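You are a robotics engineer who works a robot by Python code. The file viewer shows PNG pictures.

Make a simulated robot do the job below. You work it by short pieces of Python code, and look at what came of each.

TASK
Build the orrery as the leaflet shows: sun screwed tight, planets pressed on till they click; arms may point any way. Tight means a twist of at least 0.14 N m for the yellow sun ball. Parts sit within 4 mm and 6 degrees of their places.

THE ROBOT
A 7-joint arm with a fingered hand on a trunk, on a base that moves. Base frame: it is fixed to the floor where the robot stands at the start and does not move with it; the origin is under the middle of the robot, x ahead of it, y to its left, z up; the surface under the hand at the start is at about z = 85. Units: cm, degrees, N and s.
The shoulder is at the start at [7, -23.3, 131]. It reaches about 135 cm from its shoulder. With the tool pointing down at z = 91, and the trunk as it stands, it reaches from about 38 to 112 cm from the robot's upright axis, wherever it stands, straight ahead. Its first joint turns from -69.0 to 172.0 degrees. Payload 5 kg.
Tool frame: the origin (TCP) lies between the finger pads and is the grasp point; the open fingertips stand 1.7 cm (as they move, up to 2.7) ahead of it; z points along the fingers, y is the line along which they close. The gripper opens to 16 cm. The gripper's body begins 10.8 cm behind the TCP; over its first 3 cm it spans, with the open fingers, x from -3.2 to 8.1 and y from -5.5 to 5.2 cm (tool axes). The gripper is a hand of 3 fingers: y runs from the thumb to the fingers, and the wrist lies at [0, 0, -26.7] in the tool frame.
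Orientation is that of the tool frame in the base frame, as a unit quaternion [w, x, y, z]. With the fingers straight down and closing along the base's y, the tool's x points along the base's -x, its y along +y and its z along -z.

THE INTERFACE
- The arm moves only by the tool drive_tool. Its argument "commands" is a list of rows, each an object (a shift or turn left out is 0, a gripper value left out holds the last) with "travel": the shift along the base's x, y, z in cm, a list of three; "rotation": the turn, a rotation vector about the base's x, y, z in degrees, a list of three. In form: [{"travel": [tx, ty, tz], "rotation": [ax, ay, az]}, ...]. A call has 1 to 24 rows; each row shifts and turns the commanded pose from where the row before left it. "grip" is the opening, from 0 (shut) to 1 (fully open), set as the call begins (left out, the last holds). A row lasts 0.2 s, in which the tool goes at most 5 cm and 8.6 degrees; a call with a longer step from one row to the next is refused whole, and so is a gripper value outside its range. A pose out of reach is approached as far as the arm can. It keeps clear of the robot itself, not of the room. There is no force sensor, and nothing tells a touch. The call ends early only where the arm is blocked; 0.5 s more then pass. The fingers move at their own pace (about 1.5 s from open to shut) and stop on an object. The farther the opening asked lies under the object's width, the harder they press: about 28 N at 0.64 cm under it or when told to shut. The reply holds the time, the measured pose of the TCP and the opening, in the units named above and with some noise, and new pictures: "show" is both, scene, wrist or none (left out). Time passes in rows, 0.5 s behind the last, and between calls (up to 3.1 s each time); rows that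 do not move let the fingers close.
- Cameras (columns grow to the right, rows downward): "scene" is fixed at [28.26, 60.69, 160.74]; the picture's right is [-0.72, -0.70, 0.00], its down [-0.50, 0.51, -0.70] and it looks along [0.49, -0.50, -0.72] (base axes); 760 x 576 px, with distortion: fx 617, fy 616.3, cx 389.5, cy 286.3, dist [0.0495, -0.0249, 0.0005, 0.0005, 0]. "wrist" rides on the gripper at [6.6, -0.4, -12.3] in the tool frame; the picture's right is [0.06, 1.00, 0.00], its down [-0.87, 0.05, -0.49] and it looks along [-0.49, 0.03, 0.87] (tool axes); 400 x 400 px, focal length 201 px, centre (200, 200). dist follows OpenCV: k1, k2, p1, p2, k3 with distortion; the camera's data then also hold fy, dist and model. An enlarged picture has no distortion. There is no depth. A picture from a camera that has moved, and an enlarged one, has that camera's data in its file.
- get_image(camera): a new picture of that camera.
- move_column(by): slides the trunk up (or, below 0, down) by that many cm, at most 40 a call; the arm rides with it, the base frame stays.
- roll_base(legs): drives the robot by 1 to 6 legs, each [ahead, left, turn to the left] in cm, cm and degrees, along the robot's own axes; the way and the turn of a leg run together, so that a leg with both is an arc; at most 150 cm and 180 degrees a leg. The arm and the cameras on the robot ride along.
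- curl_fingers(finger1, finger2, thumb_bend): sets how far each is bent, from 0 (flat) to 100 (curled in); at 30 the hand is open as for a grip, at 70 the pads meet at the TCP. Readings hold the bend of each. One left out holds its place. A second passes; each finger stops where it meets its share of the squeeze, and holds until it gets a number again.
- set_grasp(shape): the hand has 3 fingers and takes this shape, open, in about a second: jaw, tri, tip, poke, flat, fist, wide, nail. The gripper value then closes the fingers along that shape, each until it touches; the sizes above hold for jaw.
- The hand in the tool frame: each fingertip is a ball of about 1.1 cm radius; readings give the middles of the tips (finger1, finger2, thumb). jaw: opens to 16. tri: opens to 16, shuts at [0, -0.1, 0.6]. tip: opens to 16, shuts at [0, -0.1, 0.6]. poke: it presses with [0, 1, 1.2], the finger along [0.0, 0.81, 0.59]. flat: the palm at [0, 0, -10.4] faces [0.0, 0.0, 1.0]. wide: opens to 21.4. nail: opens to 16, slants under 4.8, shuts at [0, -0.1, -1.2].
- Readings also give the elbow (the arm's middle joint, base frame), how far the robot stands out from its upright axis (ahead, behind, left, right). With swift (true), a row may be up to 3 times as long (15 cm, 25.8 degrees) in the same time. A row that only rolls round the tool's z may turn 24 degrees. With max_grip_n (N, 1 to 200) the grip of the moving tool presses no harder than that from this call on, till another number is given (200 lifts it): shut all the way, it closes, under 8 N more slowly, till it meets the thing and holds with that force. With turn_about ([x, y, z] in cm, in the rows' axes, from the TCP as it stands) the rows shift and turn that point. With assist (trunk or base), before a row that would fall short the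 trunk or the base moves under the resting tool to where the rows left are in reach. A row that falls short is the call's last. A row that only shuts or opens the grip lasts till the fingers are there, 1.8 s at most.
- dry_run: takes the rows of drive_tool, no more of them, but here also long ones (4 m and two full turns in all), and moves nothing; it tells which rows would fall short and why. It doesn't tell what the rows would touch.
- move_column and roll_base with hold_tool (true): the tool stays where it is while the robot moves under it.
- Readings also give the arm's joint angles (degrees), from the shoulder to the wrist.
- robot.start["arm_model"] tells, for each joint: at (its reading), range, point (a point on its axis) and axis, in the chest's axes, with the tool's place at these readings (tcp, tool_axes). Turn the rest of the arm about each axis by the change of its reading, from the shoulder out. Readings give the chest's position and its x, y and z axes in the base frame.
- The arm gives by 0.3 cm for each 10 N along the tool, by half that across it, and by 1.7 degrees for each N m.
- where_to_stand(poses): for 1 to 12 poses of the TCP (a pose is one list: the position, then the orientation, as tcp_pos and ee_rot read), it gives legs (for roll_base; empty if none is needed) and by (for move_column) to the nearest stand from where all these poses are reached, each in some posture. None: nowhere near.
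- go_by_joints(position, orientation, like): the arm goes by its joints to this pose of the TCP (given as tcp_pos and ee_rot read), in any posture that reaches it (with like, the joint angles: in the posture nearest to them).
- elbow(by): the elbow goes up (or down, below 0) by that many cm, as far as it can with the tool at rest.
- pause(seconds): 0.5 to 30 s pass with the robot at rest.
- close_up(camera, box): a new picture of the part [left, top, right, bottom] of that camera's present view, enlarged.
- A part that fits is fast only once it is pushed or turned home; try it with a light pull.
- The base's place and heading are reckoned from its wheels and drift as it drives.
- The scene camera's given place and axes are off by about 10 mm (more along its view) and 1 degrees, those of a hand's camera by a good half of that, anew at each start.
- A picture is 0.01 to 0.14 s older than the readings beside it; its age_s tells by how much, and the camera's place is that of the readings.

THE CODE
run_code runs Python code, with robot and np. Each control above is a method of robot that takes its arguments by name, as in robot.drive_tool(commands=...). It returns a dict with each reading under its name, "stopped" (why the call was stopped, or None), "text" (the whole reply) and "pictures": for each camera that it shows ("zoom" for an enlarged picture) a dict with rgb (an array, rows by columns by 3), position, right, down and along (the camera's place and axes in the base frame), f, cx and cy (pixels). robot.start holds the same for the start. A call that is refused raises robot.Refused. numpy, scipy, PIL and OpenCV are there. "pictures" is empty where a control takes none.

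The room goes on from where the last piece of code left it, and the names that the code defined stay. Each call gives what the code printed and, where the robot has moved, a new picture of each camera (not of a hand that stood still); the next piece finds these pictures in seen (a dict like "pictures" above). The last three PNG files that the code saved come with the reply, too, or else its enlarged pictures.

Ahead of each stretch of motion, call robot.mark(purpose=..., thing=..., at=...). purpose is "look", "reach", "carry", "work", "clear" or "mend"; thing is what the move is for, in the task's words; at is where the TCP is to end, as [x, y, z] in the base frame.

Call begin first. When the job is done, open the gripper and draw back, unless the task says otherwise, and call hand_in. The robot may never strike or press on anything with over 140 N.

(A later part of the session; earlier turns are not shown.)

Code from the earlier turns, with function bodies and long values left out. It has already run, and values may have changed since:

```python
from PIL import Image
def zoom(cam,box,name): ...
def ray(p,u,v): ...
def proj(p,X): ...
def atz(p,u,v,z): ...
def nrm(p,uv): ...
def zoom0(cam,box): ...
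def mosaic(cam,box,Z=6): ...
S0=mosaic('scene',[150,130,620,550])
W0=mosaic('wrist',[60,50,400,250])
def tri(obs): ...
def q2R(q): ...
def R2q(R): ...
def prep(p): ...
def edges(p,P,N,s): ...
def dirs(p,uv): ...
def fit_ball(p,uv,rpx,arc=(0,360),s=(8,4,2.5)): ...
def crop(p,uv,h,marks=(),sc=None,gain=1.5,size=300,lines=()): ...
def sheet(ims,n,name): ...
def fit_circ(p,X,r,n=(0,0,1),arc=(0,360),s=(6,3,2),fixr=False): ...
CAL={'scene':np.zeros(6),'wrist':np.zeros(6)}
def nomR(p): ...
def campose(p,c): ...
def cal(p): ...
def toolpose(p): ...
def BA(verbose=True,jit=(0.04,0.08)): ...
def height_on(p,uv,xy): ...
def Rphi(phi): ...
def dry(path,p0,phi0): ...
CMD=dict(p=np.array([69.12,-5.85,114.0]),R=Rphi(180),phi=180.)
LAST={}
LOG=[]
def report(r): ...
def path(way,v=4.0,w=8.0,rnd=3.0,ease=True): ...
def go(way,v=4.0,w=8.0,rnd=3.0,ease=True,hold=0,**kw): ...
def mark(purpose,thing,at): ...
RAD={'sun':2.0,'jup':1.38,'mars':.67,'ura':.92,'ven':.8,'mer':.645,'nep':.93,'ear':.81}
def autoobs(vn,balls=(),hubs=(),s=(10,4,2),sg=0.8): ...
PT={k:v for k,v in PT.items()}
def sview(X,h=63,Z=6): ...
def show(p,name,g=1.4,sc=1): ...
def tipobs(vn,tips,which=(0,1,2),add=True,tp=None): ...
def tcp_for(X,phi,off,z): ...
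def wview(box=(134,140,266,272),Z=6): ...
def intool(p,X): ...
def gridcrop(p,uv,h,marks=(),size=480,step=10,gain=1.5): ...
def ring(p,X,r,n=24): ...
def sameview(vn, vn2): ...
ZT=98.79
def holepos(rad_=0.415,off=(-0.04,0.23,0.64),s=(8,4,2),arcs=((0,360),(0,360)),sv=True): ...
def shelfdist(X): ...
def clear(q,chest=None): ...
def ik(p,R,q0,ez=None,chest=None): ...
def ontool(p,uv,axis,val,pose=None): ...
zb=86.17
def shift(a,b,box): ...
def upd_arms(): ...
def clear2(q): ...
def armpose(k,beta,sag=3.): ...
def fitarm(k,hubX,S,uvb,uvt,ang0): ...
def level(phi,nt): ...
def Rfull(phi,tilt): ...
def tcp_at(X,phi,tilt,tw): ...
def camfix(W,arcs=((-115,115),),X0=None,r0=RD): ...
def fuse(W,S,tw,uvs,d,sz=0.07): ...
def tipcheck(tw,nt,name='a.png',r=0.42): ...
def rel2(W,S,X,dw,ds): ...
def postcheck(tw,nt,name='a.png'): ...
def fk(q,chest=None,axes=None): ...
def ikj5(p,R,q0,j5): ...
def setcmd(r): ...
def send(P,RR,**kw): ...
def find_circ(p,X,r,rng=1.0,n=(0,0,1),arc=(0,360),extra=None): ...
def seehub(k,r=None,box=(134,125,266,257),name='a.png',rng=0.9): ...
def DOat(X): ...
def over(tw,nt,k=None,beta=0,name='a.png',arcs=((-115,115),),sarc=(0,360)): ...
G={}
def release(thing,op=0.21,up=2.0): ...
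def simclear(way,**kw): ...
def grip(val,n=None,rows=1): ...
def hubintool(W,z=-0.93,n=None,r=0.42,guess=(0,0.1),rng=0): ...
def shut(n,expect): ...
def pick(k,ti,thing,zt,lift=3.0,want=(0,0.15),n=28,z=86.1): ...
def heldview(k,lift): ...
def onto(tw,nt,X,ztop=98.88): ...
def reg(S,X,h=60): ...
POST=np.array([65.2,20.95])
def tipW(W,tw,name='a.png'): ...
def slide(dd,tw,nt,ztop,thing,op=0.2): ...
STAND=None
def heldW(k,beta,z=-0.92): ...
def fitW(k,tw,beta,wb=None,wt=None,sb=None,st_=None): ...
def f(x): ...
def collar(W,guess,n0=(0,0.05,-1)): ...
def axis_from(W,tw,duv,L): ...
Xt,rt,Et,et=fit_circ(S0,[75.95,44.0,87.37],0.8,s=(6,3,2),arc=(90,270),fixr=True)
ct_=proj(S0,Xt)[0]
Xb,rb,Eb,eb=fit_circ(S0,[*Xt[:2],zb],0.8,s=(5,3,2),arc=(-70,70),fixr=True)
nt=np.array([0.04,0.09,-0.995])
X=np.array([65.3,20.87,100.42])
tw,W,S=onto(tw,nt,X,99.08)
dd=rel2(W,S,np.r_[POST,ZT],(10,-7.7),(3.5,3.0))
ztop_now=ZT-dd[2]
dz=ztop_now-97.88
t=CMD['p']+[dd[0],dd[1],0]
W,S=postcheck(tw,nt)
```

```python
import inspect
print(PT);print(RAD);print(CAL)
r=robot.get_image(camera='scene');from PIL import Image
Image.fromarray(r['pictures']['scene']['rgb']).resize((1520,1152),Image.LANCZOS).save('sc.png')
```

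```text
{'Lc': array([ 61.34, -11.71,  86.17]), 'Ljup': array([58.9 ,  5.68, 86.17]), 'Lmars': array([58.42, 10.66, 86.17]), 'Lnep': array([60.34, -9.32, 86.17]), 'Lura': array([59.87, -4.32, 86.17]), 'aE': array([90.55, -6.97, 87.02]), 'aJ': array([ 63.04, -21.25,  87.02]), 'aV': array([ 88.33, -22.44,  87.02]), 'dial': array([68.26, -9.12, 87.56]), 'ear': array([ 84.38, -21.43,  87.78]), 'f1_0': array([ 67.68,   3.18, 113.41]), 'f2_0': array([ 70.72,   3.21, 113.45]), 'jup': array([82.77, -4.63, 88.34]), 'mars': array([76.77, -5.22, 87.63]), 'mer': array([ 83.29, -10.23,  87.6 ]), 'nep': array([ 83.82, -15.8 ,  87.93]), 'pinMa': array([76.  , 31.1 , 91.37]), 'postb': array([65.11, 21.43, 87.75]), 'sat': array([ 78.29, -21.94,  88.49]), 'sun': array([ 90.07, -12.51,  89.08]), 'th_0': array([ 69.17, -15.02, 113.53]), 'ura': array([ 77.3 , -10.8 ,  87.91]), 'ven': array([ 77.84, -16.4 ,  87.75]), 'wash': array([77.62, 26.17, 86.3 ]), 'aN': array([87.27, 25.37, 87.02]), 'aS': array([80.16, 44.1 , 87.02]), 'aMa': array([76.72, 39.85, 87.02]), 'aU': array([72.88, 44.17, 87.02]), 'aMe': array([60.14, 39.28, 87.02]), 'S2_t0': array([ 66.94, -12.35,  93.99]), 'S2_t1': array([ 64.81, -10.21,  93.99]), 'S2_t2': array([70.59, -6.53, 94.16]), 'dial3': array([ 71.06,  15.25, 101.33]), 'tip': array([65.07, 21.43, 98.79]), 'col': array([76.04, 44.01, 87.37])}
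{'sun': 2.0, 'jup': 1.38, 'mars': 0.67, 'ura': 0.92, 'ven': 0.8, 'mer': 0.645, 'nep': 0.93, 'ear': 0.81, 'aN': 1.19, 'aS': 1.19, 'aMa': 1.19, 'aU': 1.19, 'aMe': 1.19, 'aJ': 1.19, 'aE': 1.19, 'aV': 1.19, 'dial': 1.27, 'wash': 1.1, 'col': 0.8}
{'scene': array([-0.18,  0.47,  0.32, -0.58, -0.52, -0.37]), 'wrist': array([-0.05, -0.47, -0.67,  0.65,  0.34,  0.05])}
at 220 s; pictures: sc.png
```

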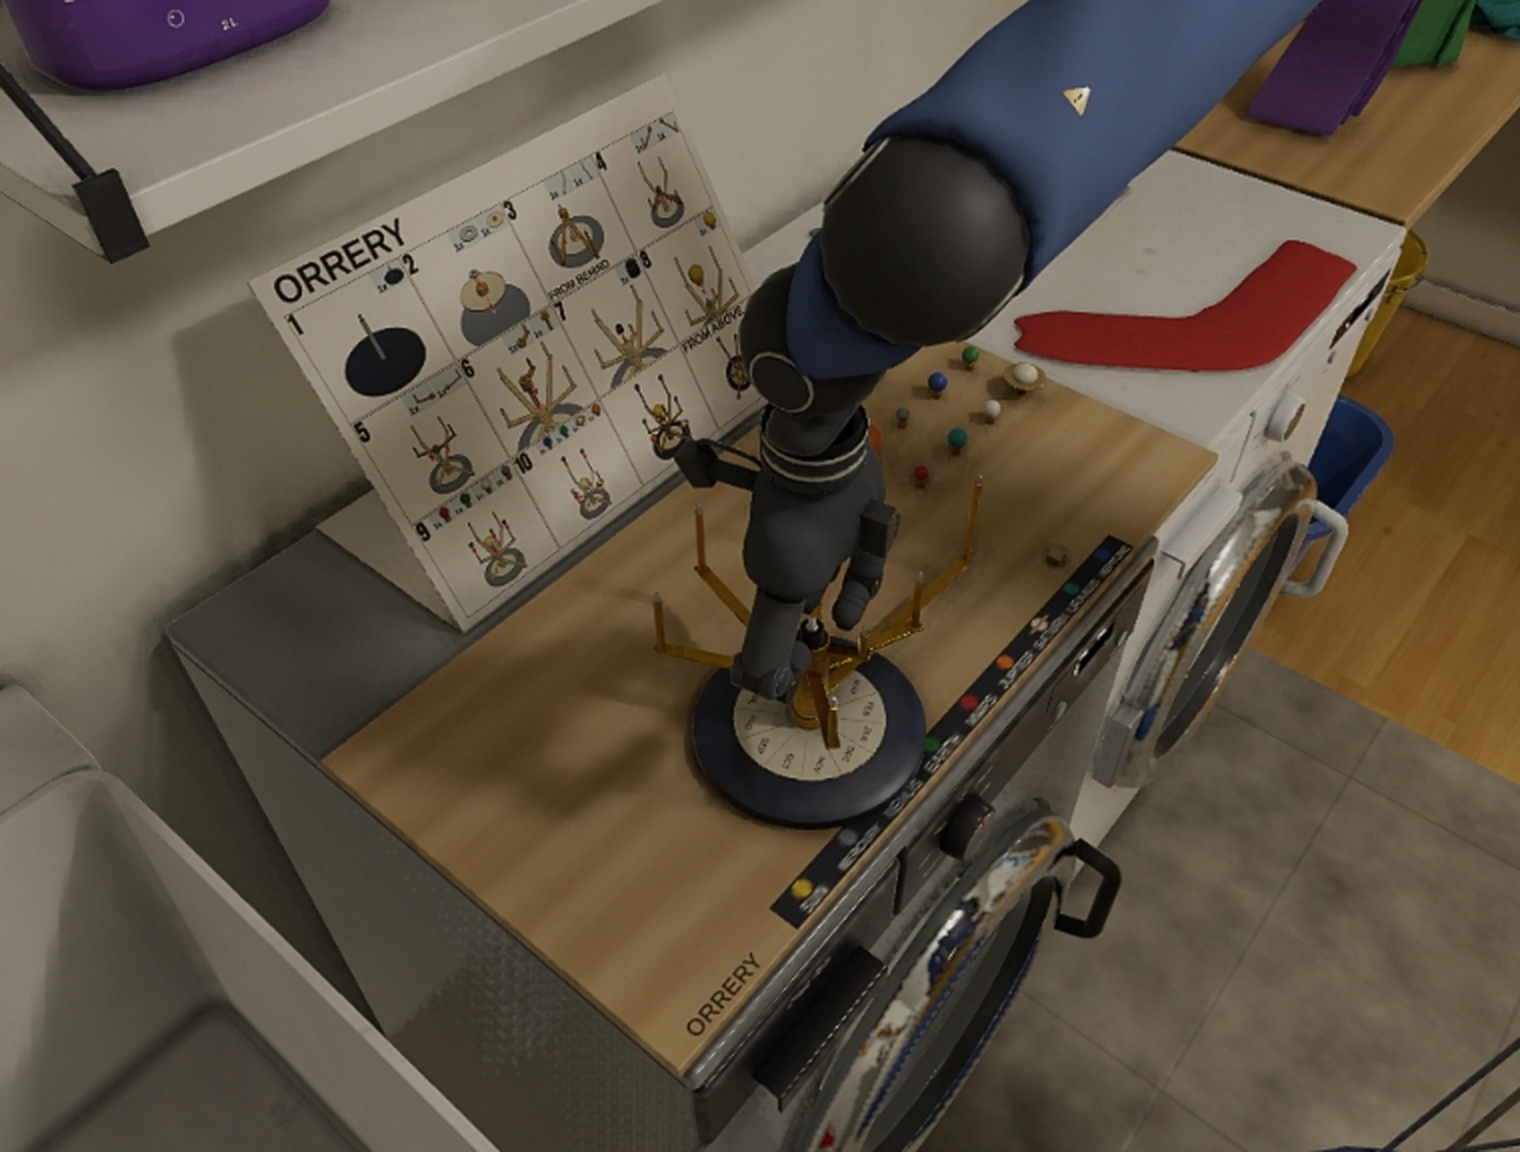

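```python
print(S0['rgb'].shape,W0['rgb'].shape)
ims=[]
for k in ['sun','jup','mer','sat']:
    uv=proj(S0,PT[k])[0];ims.append(crop(S0,uv,110,size=370))
for k in ['sun','jup','mer','sat']:
    uv=proj(W0,PT[k])[0];print(k,uv);ims.append(crop(W0,uv,110,size=370))
sheet(ims,4,'a.png')
S=sview(np.r_[POST,97.5],60) if False else None
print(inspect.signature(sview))
```

```text
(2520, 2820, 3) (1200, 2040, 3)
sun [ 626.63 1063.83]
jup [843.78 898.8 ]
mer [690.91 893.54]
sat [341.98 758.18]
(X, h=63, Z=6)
at 220 s; pictures: a.png
```

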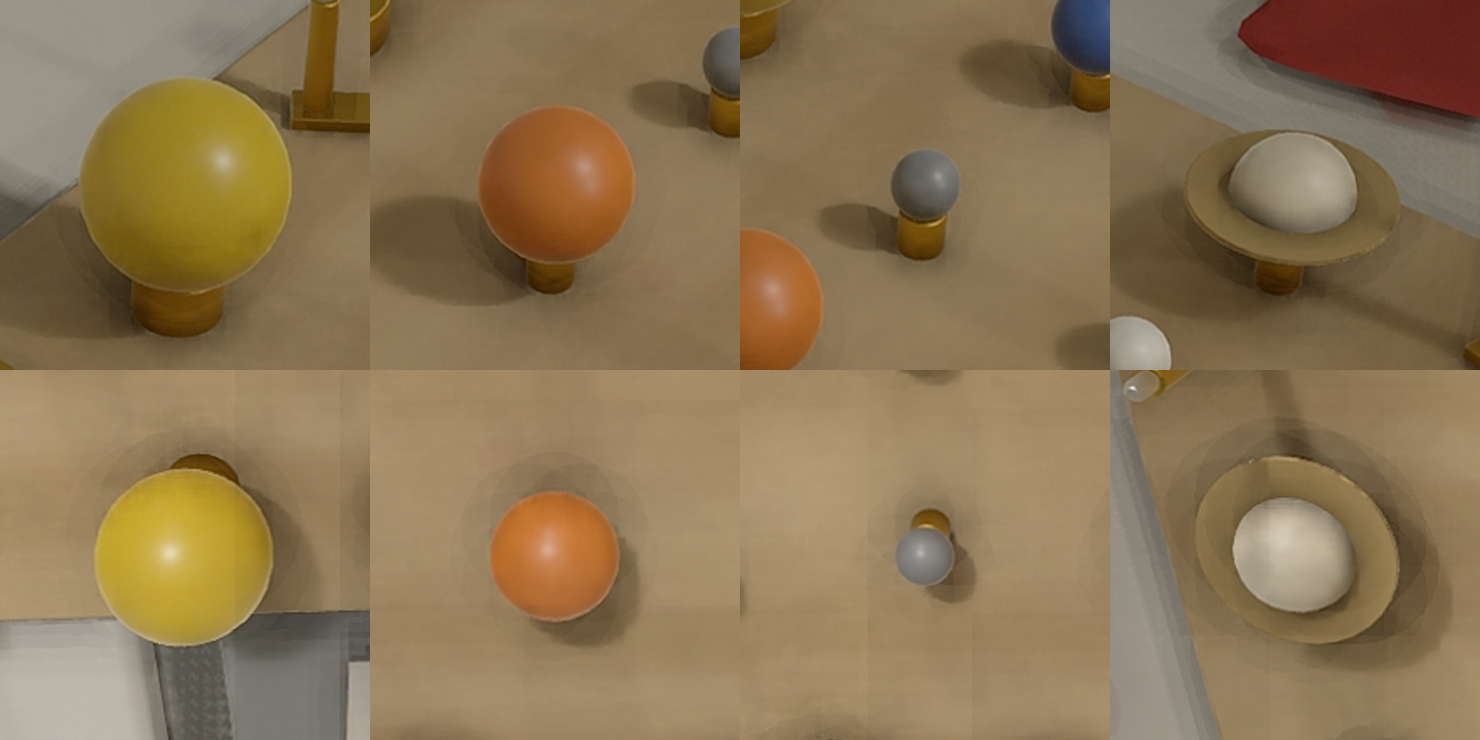

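```python
q0=np.array(LAST['joint angles']);pts,ax,tcp,Rt=fk(q0);print(pts.round(1),ax.round(2),tcp,STAND)
sunT=PT['sun']+[0,-0.4,0.6]
for phi in (180,270,360,390,420):
    for j5 in (-80,-72,-64,-56,-48):
        q,e=ikj5(sunT+[-0.5,0.35,0.1],Rphi(phi),np.r_[q0[:6],0 if phi<330 else -130],j5)
        pts,ax,_,_=fk(q)
        print(phi,j5,q.round(0),round(e,2),'clear',clear2(q),'elbow',pts[3].round(1),'j5pt',pts[4].round(1))
for L in LOG[-40:]:
    print(L['t'],L['tcp_pos'],L['joint angles'],L['elbow'],L['chest position'][2],clear2(np.array(L['joint angles'])))
```

```text
[[  9.8 -12.4 109.2]
 [ 11.8 -21.  109.2]
 [ 24.1 -20.9 120.7]
 [ 53.7 -16.9 146.5]
 [ 56.9  22.7 131. ]
 [ 62.4  23.4 123.5]
 [ 62.8  22.9 118. ]] [[ 0.22 -0.97  0.  ]
 [ 0.67  0.15 -0.73]
 [ 0.73  0.01  0.68]
 [-0.65  0.32  0.69]
 [ 0.76  0.27  0.59]
 [-0.26  0.96 -0.1 ]
 [ 0.07 -0.08 -0.99]] [64.37 21.17 96.98] None
180 -80 [ 119.   38. -120.   88.  -80.   23.   59.] 0.0 clear 0.52 elbow [ 59.1 -42.9 130.4] j5pt [ 86.4 -10.6 125.1]
180 -72 [ 125.   35. -130.   89.  -72.   28.   61.] 0.0 clear 1.32 elbow [ 57.9 -41.2 134.5] j5pt [ 85.7 -10.4 124.7]
180 -64 [ 129.   32. -139.   90.  -64.   32.   64.] 0.0 clear 2.16 elbow [ 56.6 -39.  138.1] j5pt [ 85.  -10.4 124.4]
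180 -56 [ 133.   29. -147.   91.  -56.   36.   68.] 0.0 clear 2.89 elbow [ 55.5 -36.6 141.1] j5pt [ 84.5 -10.5 124.1]
180 -48 [ 133.   28. -147.   91.  -56.   36.   68.] 0.0 clear 2.9 elbow [ 55.5 -36.6 141.1] j5pt [ 84.4 -10.5 124.1]
270 -80 [ 119.   38. -120.   88.  -80.   23.  -31.] 0.0 clear 0.51 elbow [ 59.1 -42.9 130.4] j5pt [ 86.4 -10.6 125.1]
270 -72 [ 125.   35. -130.   89.  -72.   28.  -29.] 0.0 clear 1.32 elbow [ 57.9 -41.2 134.5] j5pt [ 85.7 -10.4 124.7]
270 -64 [ 129.   32. -139.   90.  -64.   32.  -26.] 0.0 clear 2.16 elbow [ 56.6 -39.  138.1] j5pt [ 85.  -10.4 124.4]
270 -56 [ 133.   29. -147.   91.  -56.   36.  -22.] 0.0 clear 2.89 elbow [ 55.5 -36.6 141.1] j5pt [ 84.5 -10.5 124.1]
270 -48 [ 133.   28. -147.   91.  -56.   36.  -22.] 0.0 clear 2.9 elbow [ 55.5 -36.6 141.1] j5pt [ 84.4 -10.5 124.1]
360 -80 [ 119.   38. -120.   88.  -80.   23. -121.] 0.0 clear 0.52 elbow [ 59.1 -42.9 130.4] j5pt [ 86.4 -10.6 125.1]
360 -72 [ 125.   35. -130.   89.  -72.   28. -119.] 0.0 clear 1.32 elbow [ 57.9 -41.2 134.5] j5pt [ 85.7 -10.4 124.7]
360 -64 [ 129.   32. -139.   90.  -64.   32. -116.] 0.0 clear 2.16 elbow [ 56.6 -39.  138.1] j5pt [ 85.  -10.4 124.4]
360 -56 [ 133.   29. -147.   91.  -56.   36. -112.] 0.0 clear 2.89 elbow [ 55.5 -36.6 141.1] j5pt [ 84.5 -10.5 124.1]
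360 -48 [ 133.   28. -147.   91.  -56.   36. -112.] 0.0 clear 2.9 elbow [ 55.5 -36.6 141.1] j5pt [ 84.4 -10.5 124.1]
390 -80 [ 119.   38. -120.   88.  -80.   23. -151.] 0.0 clear 0.52 elbow [ 59.1 -42.9 130.4] j5pt [ 86.4 -10.6 125.1]
390 -72 [ 125.   35. -130.   89.  -72.   28. -149.] 0.0 clear 1.32 elbow [ 57.9 -41.2 134.5] j5pt [ 85.7 -10.4 124.7]
390 -64 [ 129.   32. -139.   90.  -64.   32. -146.] 0.0 clear 2.17 elbow [ 56.6 -39.  138.1] j5pt [ 85.  -10.4 124.4]
390 -56 [ 133.   29. -147.   91.  -56.   36. -142.] 0.0 clear 2.9 elbow [ 55.5 -36.6 141.1] j5pt [ 84.4 -10.5 124.1]
390 -48 [ 133.   28. -147.   91.  -56.   36. -142.] 0.0 clear 2.9 elbow [ 55.5 -36.6 141.1] j5pt [ 84.4 -10.5 124.1]
420 -80 [ 133.   28. -147.   91.  -56.   36. -172.] 0.04 clear 2.95 elbow [ 55.4 -36.6 141.1] j5pt [ 84.4 -10.4 124.1]
420 -72 [ 133.   28. -147.   91.  -56.   36. -172.] 0.04 clear 2.95 elbow [ 55.4 -36.6 141.1] j5pt [ 84.4 -10.4 124.1]
420 -64 [ 133.   28. -147.   91.  -56.   36. -172.] 0.04 clear 2.95 elbow [ 55.4 -36.6 141.1] j5pt [ 84.4 -10.4 124.1]
420 -56 [ 133.   28. -147.   91.  -56.   36. -172.] 0.04 clear 2.95 elbow [ 55.4 -36.6 141.1] j5pt [ 84.4 -10.5 124.1]
420 -48 [ 133.   28. -147.   91.  -56.   36. -172.] 0.03 clear 2.95 elbow [ 55.4 -36.6 141.1] j5pt [ 84.4 -10.5 124.1]
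144.4 [65.17, 20.67, 93.11] [105.4, 14.5, -112.9, 105.4, -67.2, 11.8, 37.7] [66.65, -19.72, 144.27] 131.06 26.43
148.8 [82.99, -7.21, 95.04] [109.9, 37.7, -120.6, 99.7, -69.8, 12.4, 152.9] [62.55, -42.33, 144.97] 131.1 15.38
153.6 [82.94, -7.35, 94.97] [133.5, 31.8, -132.6, 98.8, -68.6, 32.9, 152.2] [54.67, -39.47, 140.93] 108.97 6.48
155.5 [87.03, -7.54, 88.71] [125.8, 32.6, -129.9, 94.3, -68.9, 27.5, 153.6] [58.26, -39.22, 136.01] 109.08 4.78
157.0 [90.35, -7.28, 87.29] [121.7, 31.4, -127.8, 88.3, -70.8, 26.7, 149.7] [60.39, -37.67, 133.61] 109.37 2.27
157.7 [90.34, -7.2, 86.03] [121.0, 31.7, -127.7, 88.6, -70.4, 25.9, 150.0] [60.5, -37.63, 133.17] 109.37 2.84
159.7 [90.41, -7.35, 86.19] [121.0, 31.7, -127.7, 88.6, -70.3, 25.9, 150.0] [60.33, -37.92, 132.6] 109.37 2.84
161.5 [85.96, -7.77, 92.58] [127.0, 33.8, -126.3, 94.8, -73.8, 28.2, 152.5] [57.48, -40.55, 136.29] 109.12 4.98
164.6 [65.41, 20.65, 99.12] [131.0, 15.0, -112.5, 105.7, -67.0, 33.7, 155.7] [56.24, -22.6, 144.5] 109.18 20.84
165.7 [65.19, 20.48, 98.09] [131.6, 12.7, -113.1, 107.0, -68.5, 30.6, 157.2] [55.59, -20.45, 144.98] 109.18 22.69
166.9 [65.33, 20.43, 96.81] [130.7, 12.9, -113.2, 107.5, -68.2, 29.4, 157.6] [56.13, -20.42, 144.4] 109.15 22.76
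168.2 [65.22, 20.5, 94.1] [128.7, 12.8, -113.5, 108.3, -67.6, 27.0, 158.5] [56.98, -20.2, 142.86] 109.15 23.25
169.5 [65.22, 20.49, 94.07] [128.6, 12.8, -113.5, 108.3, -67.6, 27.0, 158.5] [57.24, -19.9, 142.58] 109.15 23.26
176.6 [85.13, -21.24, 95.42] [137.0, 40.7, -138.2, 97.0, -72.9, 31.5, -134.6] [51.46, -47.75, 139.67] 109.24 5.2
178.2 [88.3, -22.57, 87.48] [128.5, 42.3, -136.0, 93.7, -70.9, 25.9, -136.2] [54.62, -48.23, 134.42] 109.25 4.24
179.2 [88.27, -22.48, 86.08] [127.6, 42.5, -135.9, 94.0, -70.3, 25.1, -135.8] [55.03, -48.45, 133.66] 109.25 4.83
180.9 [88.26, -22.46, 86.11] [127.6, 42.5, -135.9, 94.0, -70.3, 25.1, -135.8] [55.03, -48.45, 133.66] 109.25 4.83
182.6 [85.63, -22.39, 93.18] [133.1, 43.3, -134.3, 96.3, -75.4, 27.9, -136.1] [52.31, -49.73, 136.62] 109.25 5.67
186.0 [65.39, 20.61, 99.15] [129.9, 14.2, -111.2, 104.4, -70.2, 34.3, -32.8] [56.46, -21.58, 143.55] 109.04 20.67
187.0 [65.15, 20.55, 98.07] [129.5, 14.0, -111.9, 104.9, -69.2, 34.1, -32.2] [56.69, -21.34, 143.59] 109.02 20.77
188.4 [65.2, 20.68, 96.58] [128.6, 14.0, -112.1, 105.3, -68.8, 32.9, -31.8] [57.38, -21.29, 142.43] 109.02 20.88
189.3 [65.22, 20.6, 94.78] [127.3, 14.0, -112.4, 105.8, -68.3, 31.4, -31.2] [58.16, -21.14, 141.51] 109.02 21.15
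190.7 [65.21, 20.61, 94.79] [127.3, 14.0, -112.4, 105.8, -68.3, 31.4, -31.2] [58.16, -21.14, 141.51] 109.02 21.15
193.5 [60.29, 39.25, 87.51] [124.1, -5.9, -115.4, 93.1, -59.2, 32.3, -67.7] [55.67, -1.65, 139.19] 108.98 26.21
194.6 [60.25, 38.98, 86.08] [123.2, -5.7, -115.8, 93.6, -58.8, 31.2, -67.5] [56.12, -1.97, 138.19] 108.98 26.74
196.8 [60.25, 38.97, 86.12] [123.3, -5.7, -115.8, 93.6, -58.8, 31.2, -67.5] [56.12, -1.97, 138.19] 108.98 26.69
198.1 [60.24, 38.96, 90.94] [126.6, -5.3, -114.7, 92.9, -59.9, 35.0, -68.4] [54.3, -2.83, 140.96] 109.09 24.9
200.9 [65.08, 20.65, 98.99] [135.1, 9.5, -119.8, 102.4, -63.5, 42.2, -82.6] [52.96, -17.96, 147.62] 109.13 19.42
202.0 [65.08, 20.86, 98.07] [134.8, 10.4, -119.0, 105.0, -62.3, 37.3, -80.0] [53.28, -18.76, 147.09] 109.13 20.85
203.2 [65.24, 20.69, 96.78] [133.9, 10.5, -119.2, 105.4, -62.0, 36.2, -79.7] [53.92, -18.58, 146.55] 109.13 20.89
203.8 [65.18, 20.7, 95.77] [133.2, 10.5, -119.2, 105.8, -61.6, 35.3, -79.2] [54.55, -18.7, 146.29] 109.14 21.13
205.1 [65.18, 20.71, 95.67] [133.2, 10.5, -119.3, 105.9, -61.7, 35.2, -79.2] [54.55, -18.7, 146.29] 109.13 21.17
208.6 [76.12, 43.63, 87.8] [120.3, -13.6, -126.7, 66.4, -60.0, 43.9, -102.8] [54.98, 5.34, 134.44] 109.35 13.44
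209.7 [75.89, 43.89, 86.09] [119.0, -13.5, -126.0, 66.6, -60.6, 42.3, -102.7] [55.36, 5.23, 133.38] 109.1 14.29
211.8 [75.89, 43.89, 86.04] [119.0, -13.5, -126.0, 66.6, -60.6, 42.2, -102.7] [55.36, 5.23, 133.38] 109.1 14.29
213.1 [75.93, 43.81, 89.06] [120.9, -13.7, -125.9, 65.7, -61.5, 44.5, -103.7] [54.96, 5.33, 134.97] 109.1 12.7
216.6 [65.23, 21.04, 99.12] [135.6, 10.4, -116.5, 107.5, -65.1, 31.3, -91.3] [52.91, -18.91, 147.81] 109.1 23.57
217.7 [65.08, 21.24, 97.67] [134.2, 8.7, -117.4, 105.1, -66.3, 34.6, -92.9] [53.4, -16.82, 147.25] 109.1 22.31
219.0 [65.03, 20.98, 96.66] [133.5, 8.9, -117.5, 105.7, -66.0, 33.6, -92.4] [54.0, -17.15, 146.61] 109.1 22.46
220.0 [65.02, 20.95, 96.66] [133.5, 8.9, -117.5, 105.7, -66.0, 33.6, -92.4] [54.0, -17.15, 146.61] 109.1 22.46
at 220 s; pictures: none, as the robot has not moved
```

```python
ch=np.array(LAST['chest position']);A=LAST['chest axes']
for dz in (0,-6,-10,-14):
    STAND=(ch+[0,0,dz],A)
    for j5 in (-76,-70,-64):
        q,e=ikj5(sunT+[-0.5,0.35,0.1],Rphi(360),np.r_[q0[:6],-130],j5);pts,ax,_,_=fk(q)
        print(dz,j5,q.round(0),round(e,2),'clear',clear2(q),'elbow',pts[3].round(1))
    q,e=ikj5(np.r_[POST,101.3]+[-0.5,0,0.1],Rphi(445),np.r_[q0[:6],-160],-66);print('  post',q.round(0),e)
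STAND=None
Sp=sview(np.r_[POST,96],63);show(Sp,'a.png',sc=1.6)
```

```text
0 -76 [ 122.   37. -125.   88.  -76.   26. -120.] 0.0 clear 0.95 elbow [ 58.5 -42.1 132.5]
0 -70 [ 126.   34. -133.   89.  -70.   29. -118.] 0.0 clear 1.53 elbow [ 57.6 -40.7 135.4]
0 -64 [ 129.   32. -139.   90.  -64.   32. -116.] 0.0 clear 2.16 elbow [ 56.6 -39.  138.1]
  post [ 134.   13. -115.  104.  -66.   38. -163.] 3.248394988719027e-14
-6 -76 [ 128.   34. -130.   87.  -76.   32. -121.] 0.0 clear 1.64 elbow [ 56.5 -40.6 131.2]
-6 -70 [ 132.   32. -136.   88.  -70.   35. -119.] 0.0 clear 2.31 elbow [ 55.4 -39.1 133.8]
-6 -64 [ 134.   29. -142.   89.  -64.   38. -117.] 0.0 clear 2.89 elbow [ 54.3 -37.5 136.2]
  post [ 140.   12. -117.  101.  -66.   45. -165.] 1.765698698363849e-12
-10 -76 [ 132.   32. -133.   85.  -76.   36. -123.] 0.0 clear 2.14 elbow [ 55.1 -39.3 130.2]
-10 -70 [ 135.   30. -139.   87.  -70.   39. -120.] 0.0 clear 2.78 elbow [ 53.9 -37.8 132.6]
-10 -64 [ 138.   28. -145.   88.  -64.   42. -118.] 0.0 clear 3.38 elbow [ 52.7 -36.3 134.7]
  post [ 143.   11. -118.   99.  -66.   49. -167.] 5.3338451985721e-13
-14 -76 [ 136.   30. -136.   84.  -76.   40. -124.] 0.0 clear 2.63 elbow [ 53.5 -37.8 129.1]
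-14 -70 [ 138.   28. -142.   85.  -70.   43. -122.] 0.0 clear 3.25 elbow [ 52.2 -36.3 131.2]
-14 -64 [ 141.   25. -147.   86.  -64.   46. -119.] 0.0 clear 3.86 elbow [ 51.1 -34.8 133. ]
  post [ 147.   10. -121.   96.  -66.   54. -170.] 7.105427357601002e-14
at 220 s; pictures: a.png
```

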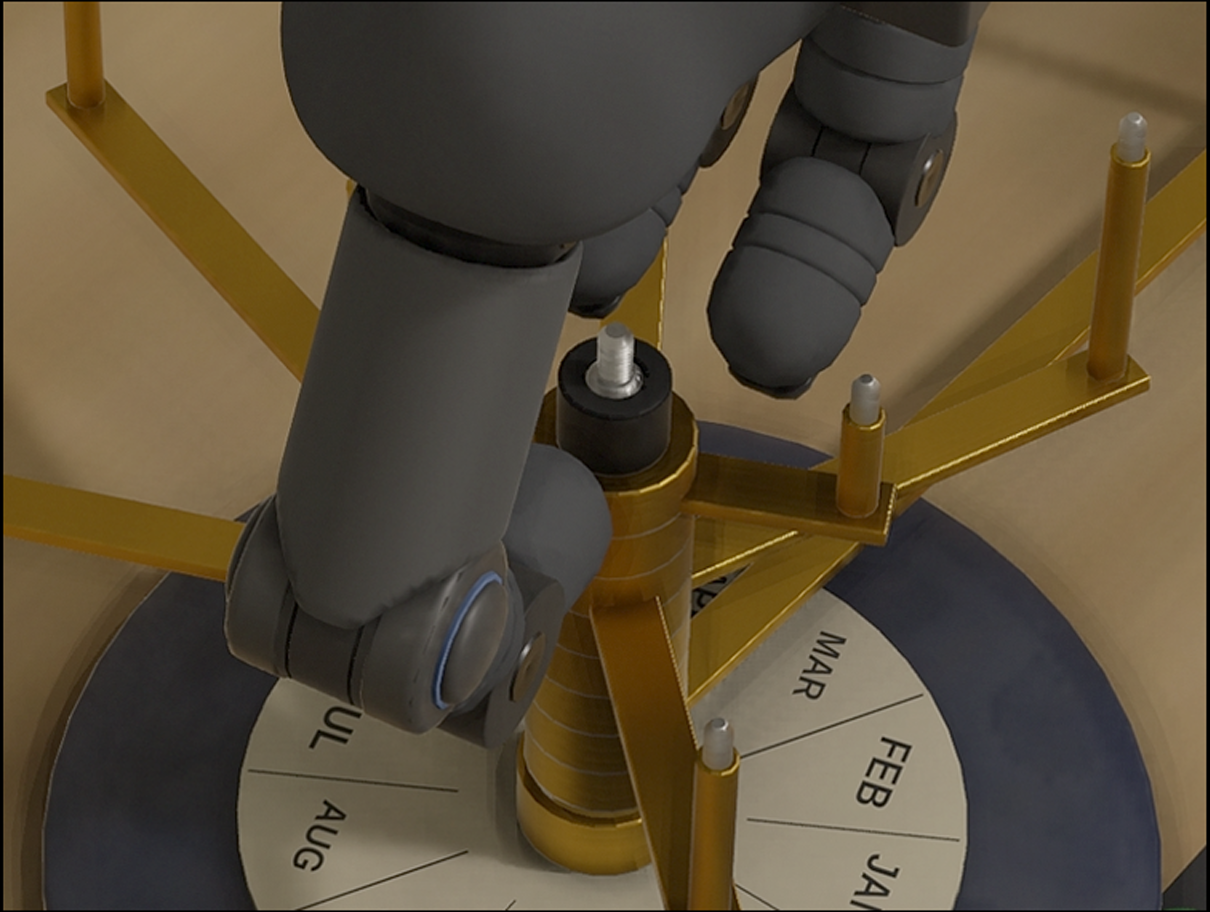

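```python
p=CMD['p'].copy()
way=[([p[0],p[1],103.5],378,[0,0,0]),([70,10,106],372),([83,-12.9,106],360)]
simclear(way)
mark('clear','collar',[p[0],p[1],102])
P_,RR_,k_=path(way,4.0,8.0,2.5)
print(np.round(P_[:5],2))
n1=2
send(list(P_[:n1]),RR_[:n1]) if False else None
mark('reach','sun',sunT)
r=go([([p[0],p[1],99.5],378,CMD['tilt']),([p[0],p[1],104],378,[0,0,0]),([70,10,106],372),([83,-12.9,106],360)],v=4.0,rnd=2.0)
r=robot.set_grasp(shape='jaw');report(r)
r=robot.move_column(by=-12);print(r['text']);CMD['p']=CMD['p']+[0,0,-12];report(r);print(clear2(np.array(LAST['joint angles'])))
```

```text
shelf room min 4.79 end 4.79 [ 142.   33. -136.   95.  -75.   40. -117.]
[[ 64.98  20.8   99.07]
 [ 65.18  20.38 102.79]
 [ 66.59  17.33 104.3 ]
 [ 68.16  13.96 105.08]
 [ 69.76  10.59 105.79]]
t 223.0 tcp [83.05, -12.78, 105.64] err [ 0.05  0.12 -0.36] rot [-0.34  0.11 -0.11] w 2.61 tips [[1.51, 2.4, -1.19], [-1.53, 2.42, -1.11], [0.0, -2.63, -1.2]] j [142.2, 32.5, -135.9, 95.0, -75.1, 40.3, -117.0] 
t 223.9 tcp [83.05, -12.77, 105.65] err [ 0.05  0.13 -0.35] rot [-0.46  0.   -0.11] w 15.49 tips [[1.5, 9.04, 0.74], [-1.51, 8.96, 0.71], [-0.01, -8.92, 0.56]] j [142.2, 32.4, -135.9, 95.1, -75.1, 40.2, -116.9] 
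t: 225.9
tcp_pos: [83.08, -12.62, 93.8]
ee_rot: [0.004, 1.0, -0.001, 0.0]
grip_width: 15.96
shape: jaw
bend: [30.0, 30.0, 30.0]
fingertips: [[1.5, 9.04, 0.74], [-1.51, 8.97, 0.56], [0.01, -9.18, 0.46]]
joint angles: [142.4, 32.3, -136.2, 95.0, -74.9, 40.4, -116.9]
elbow: [49.38, -41.13, 134.17]
trunk travel left (down, up): [-36.2, 57.8]
robot x, y, heading: [-0.03, 0.09, 12.9]
stands out: [87.2, 28.0, 28.0, 61.8]
chest position: [0.35, -0.23, 97.22]
chest axes: [[0.9748, 0.223, -0.004], [-0.223, 0.9748, 0.0038], [0.0048, -0.0028, 1.0]]
t 225.9 tcp [83.08, -12.62, 93.8] err [ 0.08  0.28 -0.2 ] rot [-0.46  0.   -0.11] w 15.96 tips [[1.5, 9.04, 0.74], [-1.51, 8.97, 0.56], [0.01, -9.18, 0.46]] j [142.4, 32.3, -136.2, 95.0, -74.9, 40.4, -116.9] 
7.45
at 226 s; pictures: scene, wrist
```

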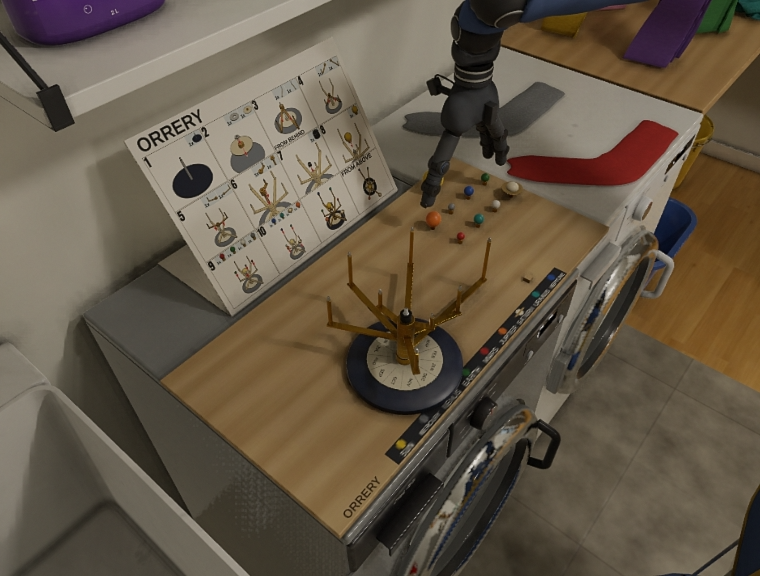

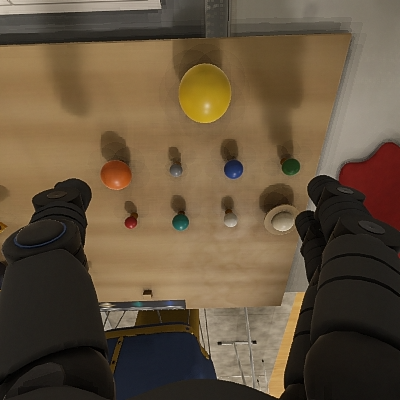

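```python
Wp=wview((90,50,310,245));show(Wp,'a.png')
RAD['sat']=1.15
tp=toolpose(Wp);print('tool',tp[0])
for k in ['sun','jup','mer','nep','ear','mars','ura','ven','sat']:
    X=PT[k]+[0,-0.3,0];uv=proj(Wp,X)[0];d=np.linalg.norm(X-Wp['position'])
    uv2,al,E,e=fit_ball(Wp,uv,RAD[k]*Wp['f']/((X-Wp['position'])@Wp['along']),s=(14,6,2.5))
    o,dd=ray(Wp,*uv2);Xz=atz(Wp,*uv2,PT[k][2]);print(k,(Xz-PT[k]).round(2),'r',round(np.linalg.norm(Xz-o)*np.sin(al),3),round(e,2),'intool',intool(Wp,Xz).round(2))
Sb=cal(mosaic('scene',[310,210,510,420]));show(Sb,'b.png')
```

```text
tool [ 83.09 -12.74  93.86]
sun [ 0.   -0.28  0.  ] r 2.006 0.16 intool [6.99 0.02 4.78]
jup [-0.02 -0.24  0.  ] r 1.395 0.46 intool [-0.34 -7.9   5.47]
mer [-0.03 -0.26  0.  ] r 0.64 0.37 intool [ 0.18 -2.29  6.25]
nep [ 0.01 -0.3   0.  ] r 0.934 0.32 intool [0.75 3.32 5.95]
ear [-0.05 -0.29  0.  ] r 0.833 0.26 intool [1.26 8.95 6.14]
mars [-0.05 -0.2   0.  ] r 0.687 0.14 intool [-6.36 -7.35  6.19]
ura [-0.03 -0.25  0.  ] r 0.935 0.19 intool [-5.81 -1.71  5.95]
ven [-0.06 -0.28  0.  ] r 0.792 0.28 intool [-5.3   3.91  6.14]
sat [ 0.18 -0.23  0.  ] r 1.125 0.75 intool [-4.6   9.4   5.44]
at 226 s; pictures: a.png, b.png
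```

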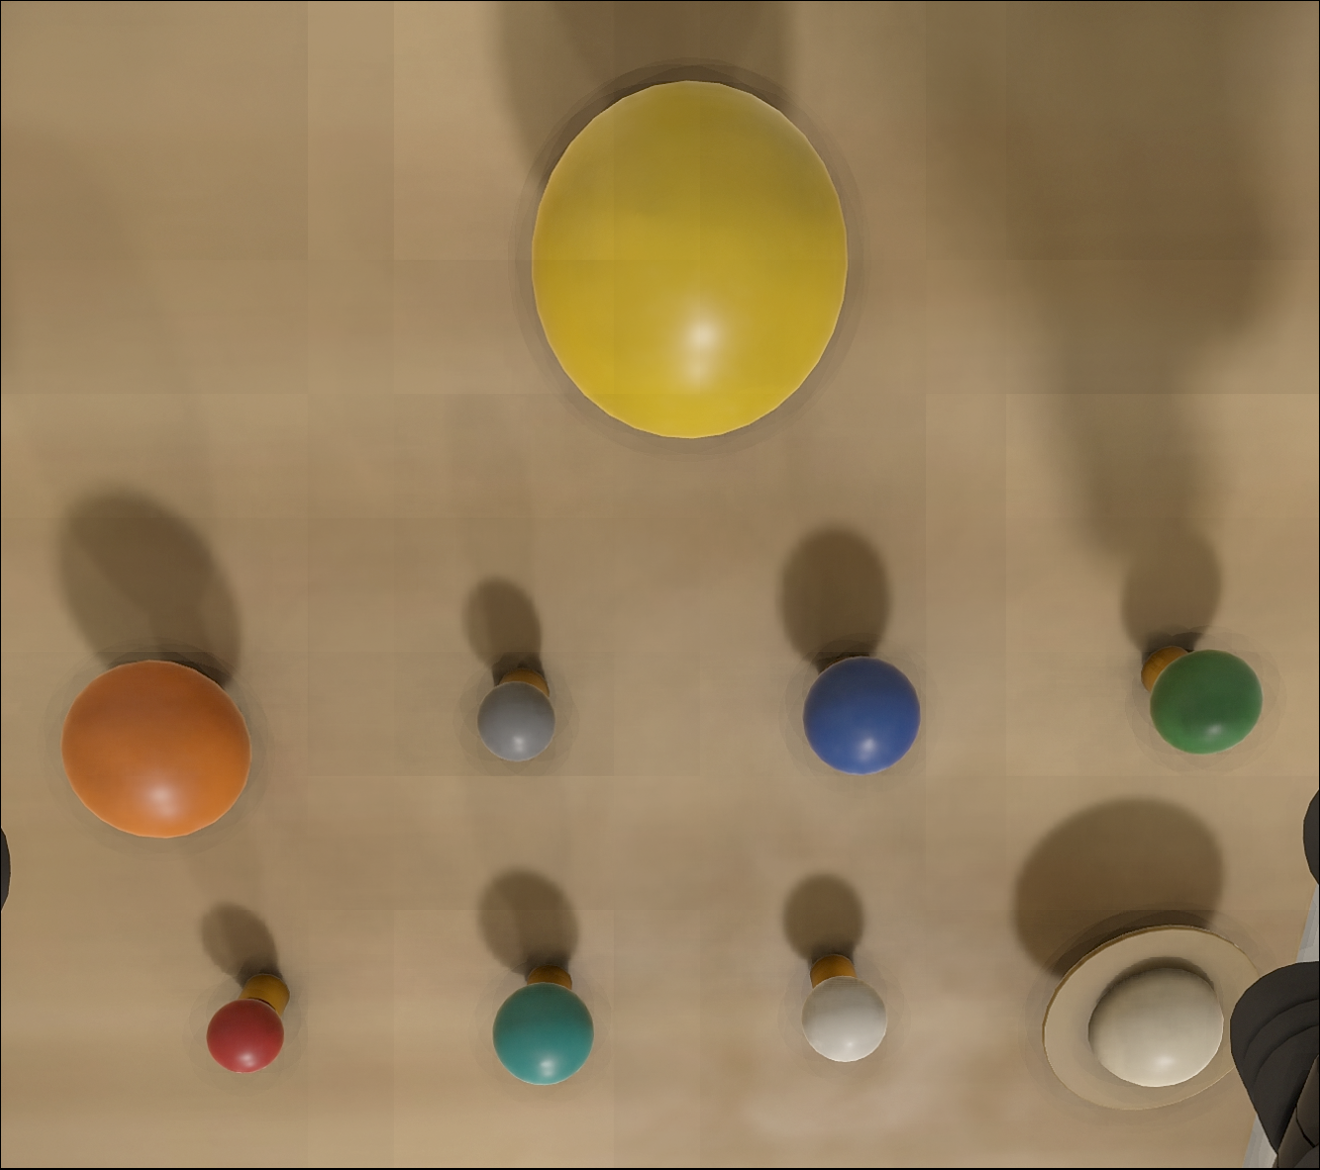

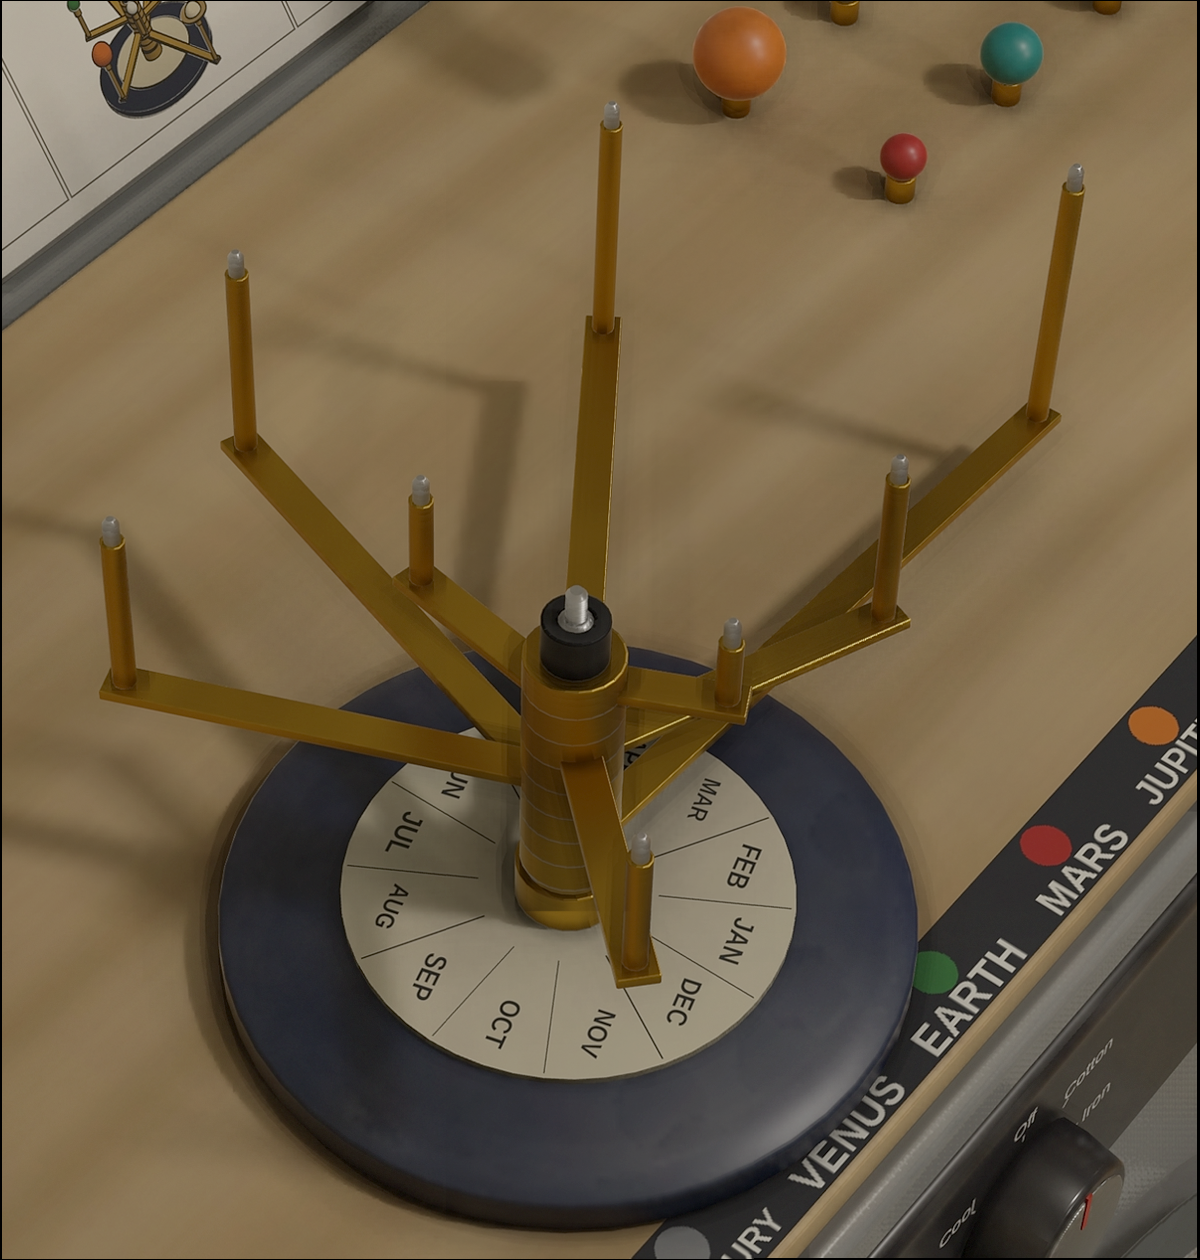

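```python
sunT=np.array([90.0,-12.73,89.88])
way=[([87.0,-12.8,92.9],360,[0.3,0,0]),([89.5,-12.75,90.9],360),(sunT,360)]
if simclear(way,v=1.6,rnd=1.5)>2.0:
    mark('reach','sun',sunT)
    r=go(way,v=1.6,rnd=1.5,grip=0.36)
    print(clear2(np.array(LAST['joint angles'])))
    W=wview((100,120,300,290));show(W,'a.png',sc=0.7)
    def ballW(W,r,t0=(0,0.2,0.6),arc=(0,360),s=(14,6,2.5)):
        o,R=toolpose(W);X=o+R@np.array(t0);uv=proj(W,X)[0]
        uv2,al,E,e=fit_ball(W,uv,r*W['f']/((X-W['position'])@W['along']),arc=arc,s=s)
        oo,d=ray(W,*uv2);Xc=oo+d*r/np.sin(al);return intool(W,Xc),uv2,al,E,e
    t,uv,al,E,e=ballW(W,2.0);print('sun in tool',t,e)
```

```text
shelf room min 2.79 end 2.79 [ 136.   29. -138.   85.  -72.   41. -122.]
t 227.7 tcp [90.09, -12.58, 89.65] err [ 0.09  0.15 -0.23] rot [-0.3  -0.11 -0.11] w 6.45 tips [[1.47, 4.13, 0.62], [-1.49, 4.08, 0.54], [-0.08, -4.67, 0.54]] j [135.9, 29.4, -137.8, 85.6, -72.6, 39.7, -121.4] 
2.84
sun in tool [-0.12  0.25  0.6 ] 0.5592977566147255
at 228 s; pictures: scene, wrist, a.png
```

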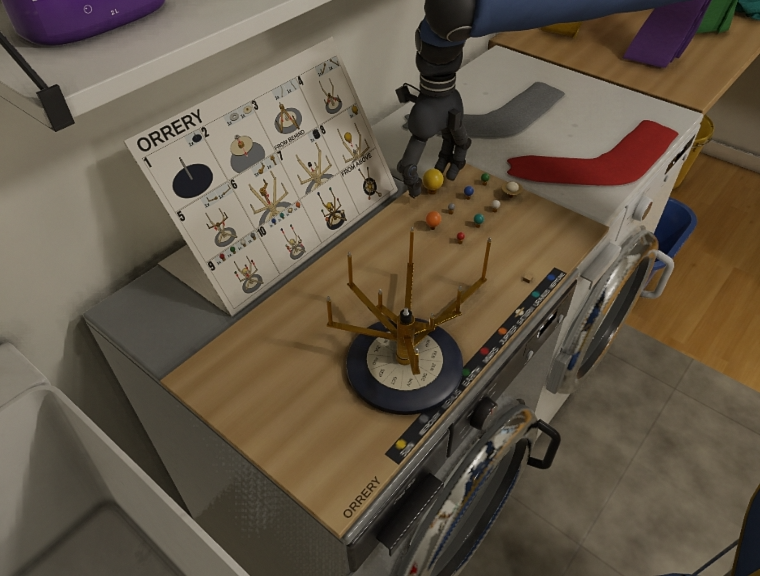

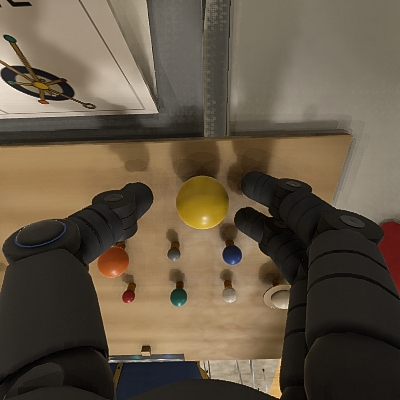

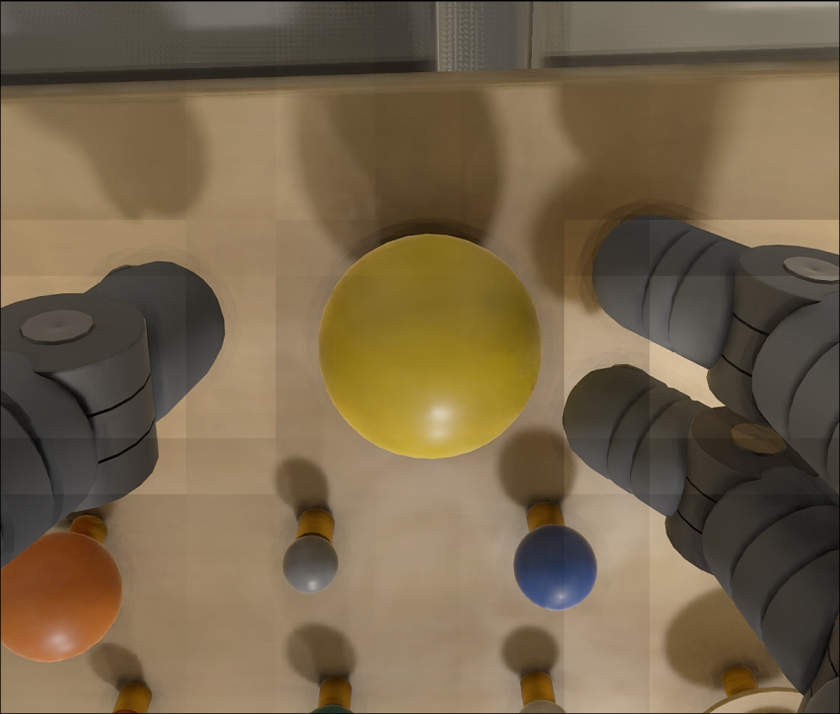

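```python
for k,v in G.items(): print(k,{a:(np.round(b,2) if isinstance(b,(np.ndarray,list,float)) else b) for a,b in v.items()} if isinstance(v,dict) else v)
Ssun0=sview(PT['sun'],40)
W=wview((150,150,260,260));t,uv,al,E,e=ballW(W,2.0);print('sun in tool',t,e)
show(Ssun0,'a.png',sc=2)
```

```text
Sp {'rgb': array([[[  0,   0,   0],
        [  0,   0,   0],
        [  0,   0,   0],
        ...,
        [  0,   0,   0],
        [  0,   0,   0],
        [  0,   0,   0]],

       [[  0,   0,   0],
        [  0,   0,   0],
        [ 22,  21,  18],
        ...,
        [ 71,  54,  28],
        [  0,   0,   0],
        [  0,   0,   0]],

       [[  0,   0,   0],
        [  0,   0,   0],
        [ 22,  20,  17],
        ...,
        [ 71,  53,  27],
        [  0,   0,   0],
        [  0,   0,   0]],

       ...,

       [[  0,   0,   0],
        [  0,   0,   0],
        [ 13,  14,  12],
        ...,
        [161, 155, 145],
        [  0,   0,   0],
        [  0,   0,   0]],

       [[  0,   0,   0],
        [  0,   0,   0],
        [ 13,  13,  12],
        ...,
        [162, 155, 142],
        [  0,   0,   0],
        [  0,   0,   0]],

       [[  0,   0,   0],
        [  0,   0,   0],
        [  0,   0,   0],
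        ...,
        [  0,   0,   0],
        [  0,   0,   0],
        [  0,   0,   0]]], shape=(570, 756, 3), dtype=uint8), 'position': array([ 28.31,  60.9 , 160.18]), 'right': array([-0.71, -0.71, -0.  ]), 'down': array([-0.51,  0.51, -0.69]), 'along': array([ 0.49, -0.49, -0.72]), 'f': 3702, 'cx': np.float64(141.0), 'cy': np.float64(151.8), 'cam': 'scene', 'sd': array([0., 0., 0., 0., 0., 0., 0., 0., 0., 0., 0., 0.]), 'position0': array([ 28.26,  60.69, 160.74]), 'right0': array([-0.72, -0.7 ,  0.  ]), 'down0': array([-0.5 ,  0.51, -0.7 ]), 'along0': array([ 0.49, -0.5 , -0.72])}
Wp {'rgb': array([[[  0,   0,   0],
        [  0,   0,   0],
        [  0,   0,   0],
        ...,
        [  0,   0,   0],
        [  0,   0,   0],
        [  0,   0,   0]],

       [[  0,   0,   0],
        [  0,   0,   0],
        [  0,   0,   0],
        ...,
        [  0,   0,   0],
        [  0,   0,   0],
        [  0,   0,   0]],

       [[  0,   0,   0],
        [  0,   0,   0],
        [ 55,  55,  56],
        ...,
        [  9,   8,   8],
        [  7,   6,   7],
        [  0,   0,   0]],

       ...,

       [[  0,   0,   0],
        [  0,   0,   0],
        [164, 151, 127],
        ...,
        [ 63,  45,  12],
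        [ 64,  45,  12],
        [  0,   0,   0]],

       [[  0,   0,   0],
        [  0,   0,   0],
        [165, 152, 130],
        ...,
        [ 63,  46,  12],
        [ 64,  47,  13],
        [  0,   0,   0]],

       [[  0,   0,   0],
        [  0,   0,   0],
        [  0,   0,   0],
        ...,
        [  0,   0,   0],
        [  0,   0,   0],
        [  0,   0,   0]]], shape=(396, 396, 3), dtype=uint8), 'position': array([ 73.05,  22.64, 111.23]), 'right': array([ 0.15, -0.99,  0.06]), 'down': array([-0.84, -0.09,  0.53]), 'along': array([-0.52, -0.13, -0.85]), 'f': np.float64(1207.2), 'cx': 180, 'cy': -150, 'cam': 'wrist', 'sd': array([0., 0., 0., 0., 0., 0., 0., 0., 0., 0., 0., 0.]), 'position0': array([ 72.31,  22.47, 110.92]), 'right0': array([ 0.14, -0.99,  0.06]), 'down0': array([-0.84, -0.09,  0.54]), 'along0': array([-0.53, -0.12, -0.84])}
sun in tool [-0.11  0.25  0.58] 0.42425332094875046
at 228 s; pictures: a.png
```

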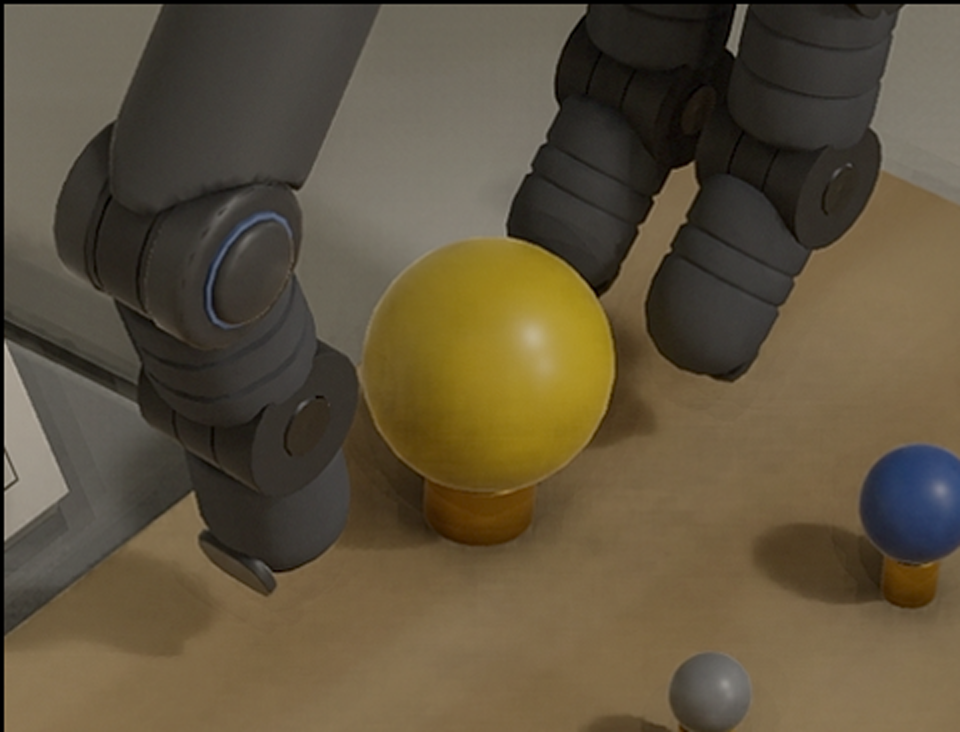

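```python
r=shut(7.5,4.2)
W=wview((150,150,260,260));t,uv,al,E,e=ballW(W,2.0,arc=((60,130),(215,320)));print('sun in tool',t,e)
Ssun1=sview(PT['sun'],40)
uvs=proj(Ssun0,PT['sun'])[0]
sheet([crop(W,uv,300,[E],size=490),crop(Ssun0,uvs+[0,20],100,size=490),crop(Ssun1,uvs+[0,20],100,size=490)],3,'a.png')
```

```text
t 230.7 tcp [90.1, -12.59, 89.62] err [ 0.1   0.14 -0.26] rot [-0.3  -0.11 -0.11] w 3.06 tips [[1.46, 2.54, 0.58], [-1.5, 2.56, 0.68], [-0.01, -2.75, 0.51]] j [135.9, 29.4, -137.8, 85.7, -72.5, 39.7, -121.4] 
sun in tool [-0.07  0.16  0.53] 0.28977275930998303
at 231 s; pictures: scene, wrist, a.png
```

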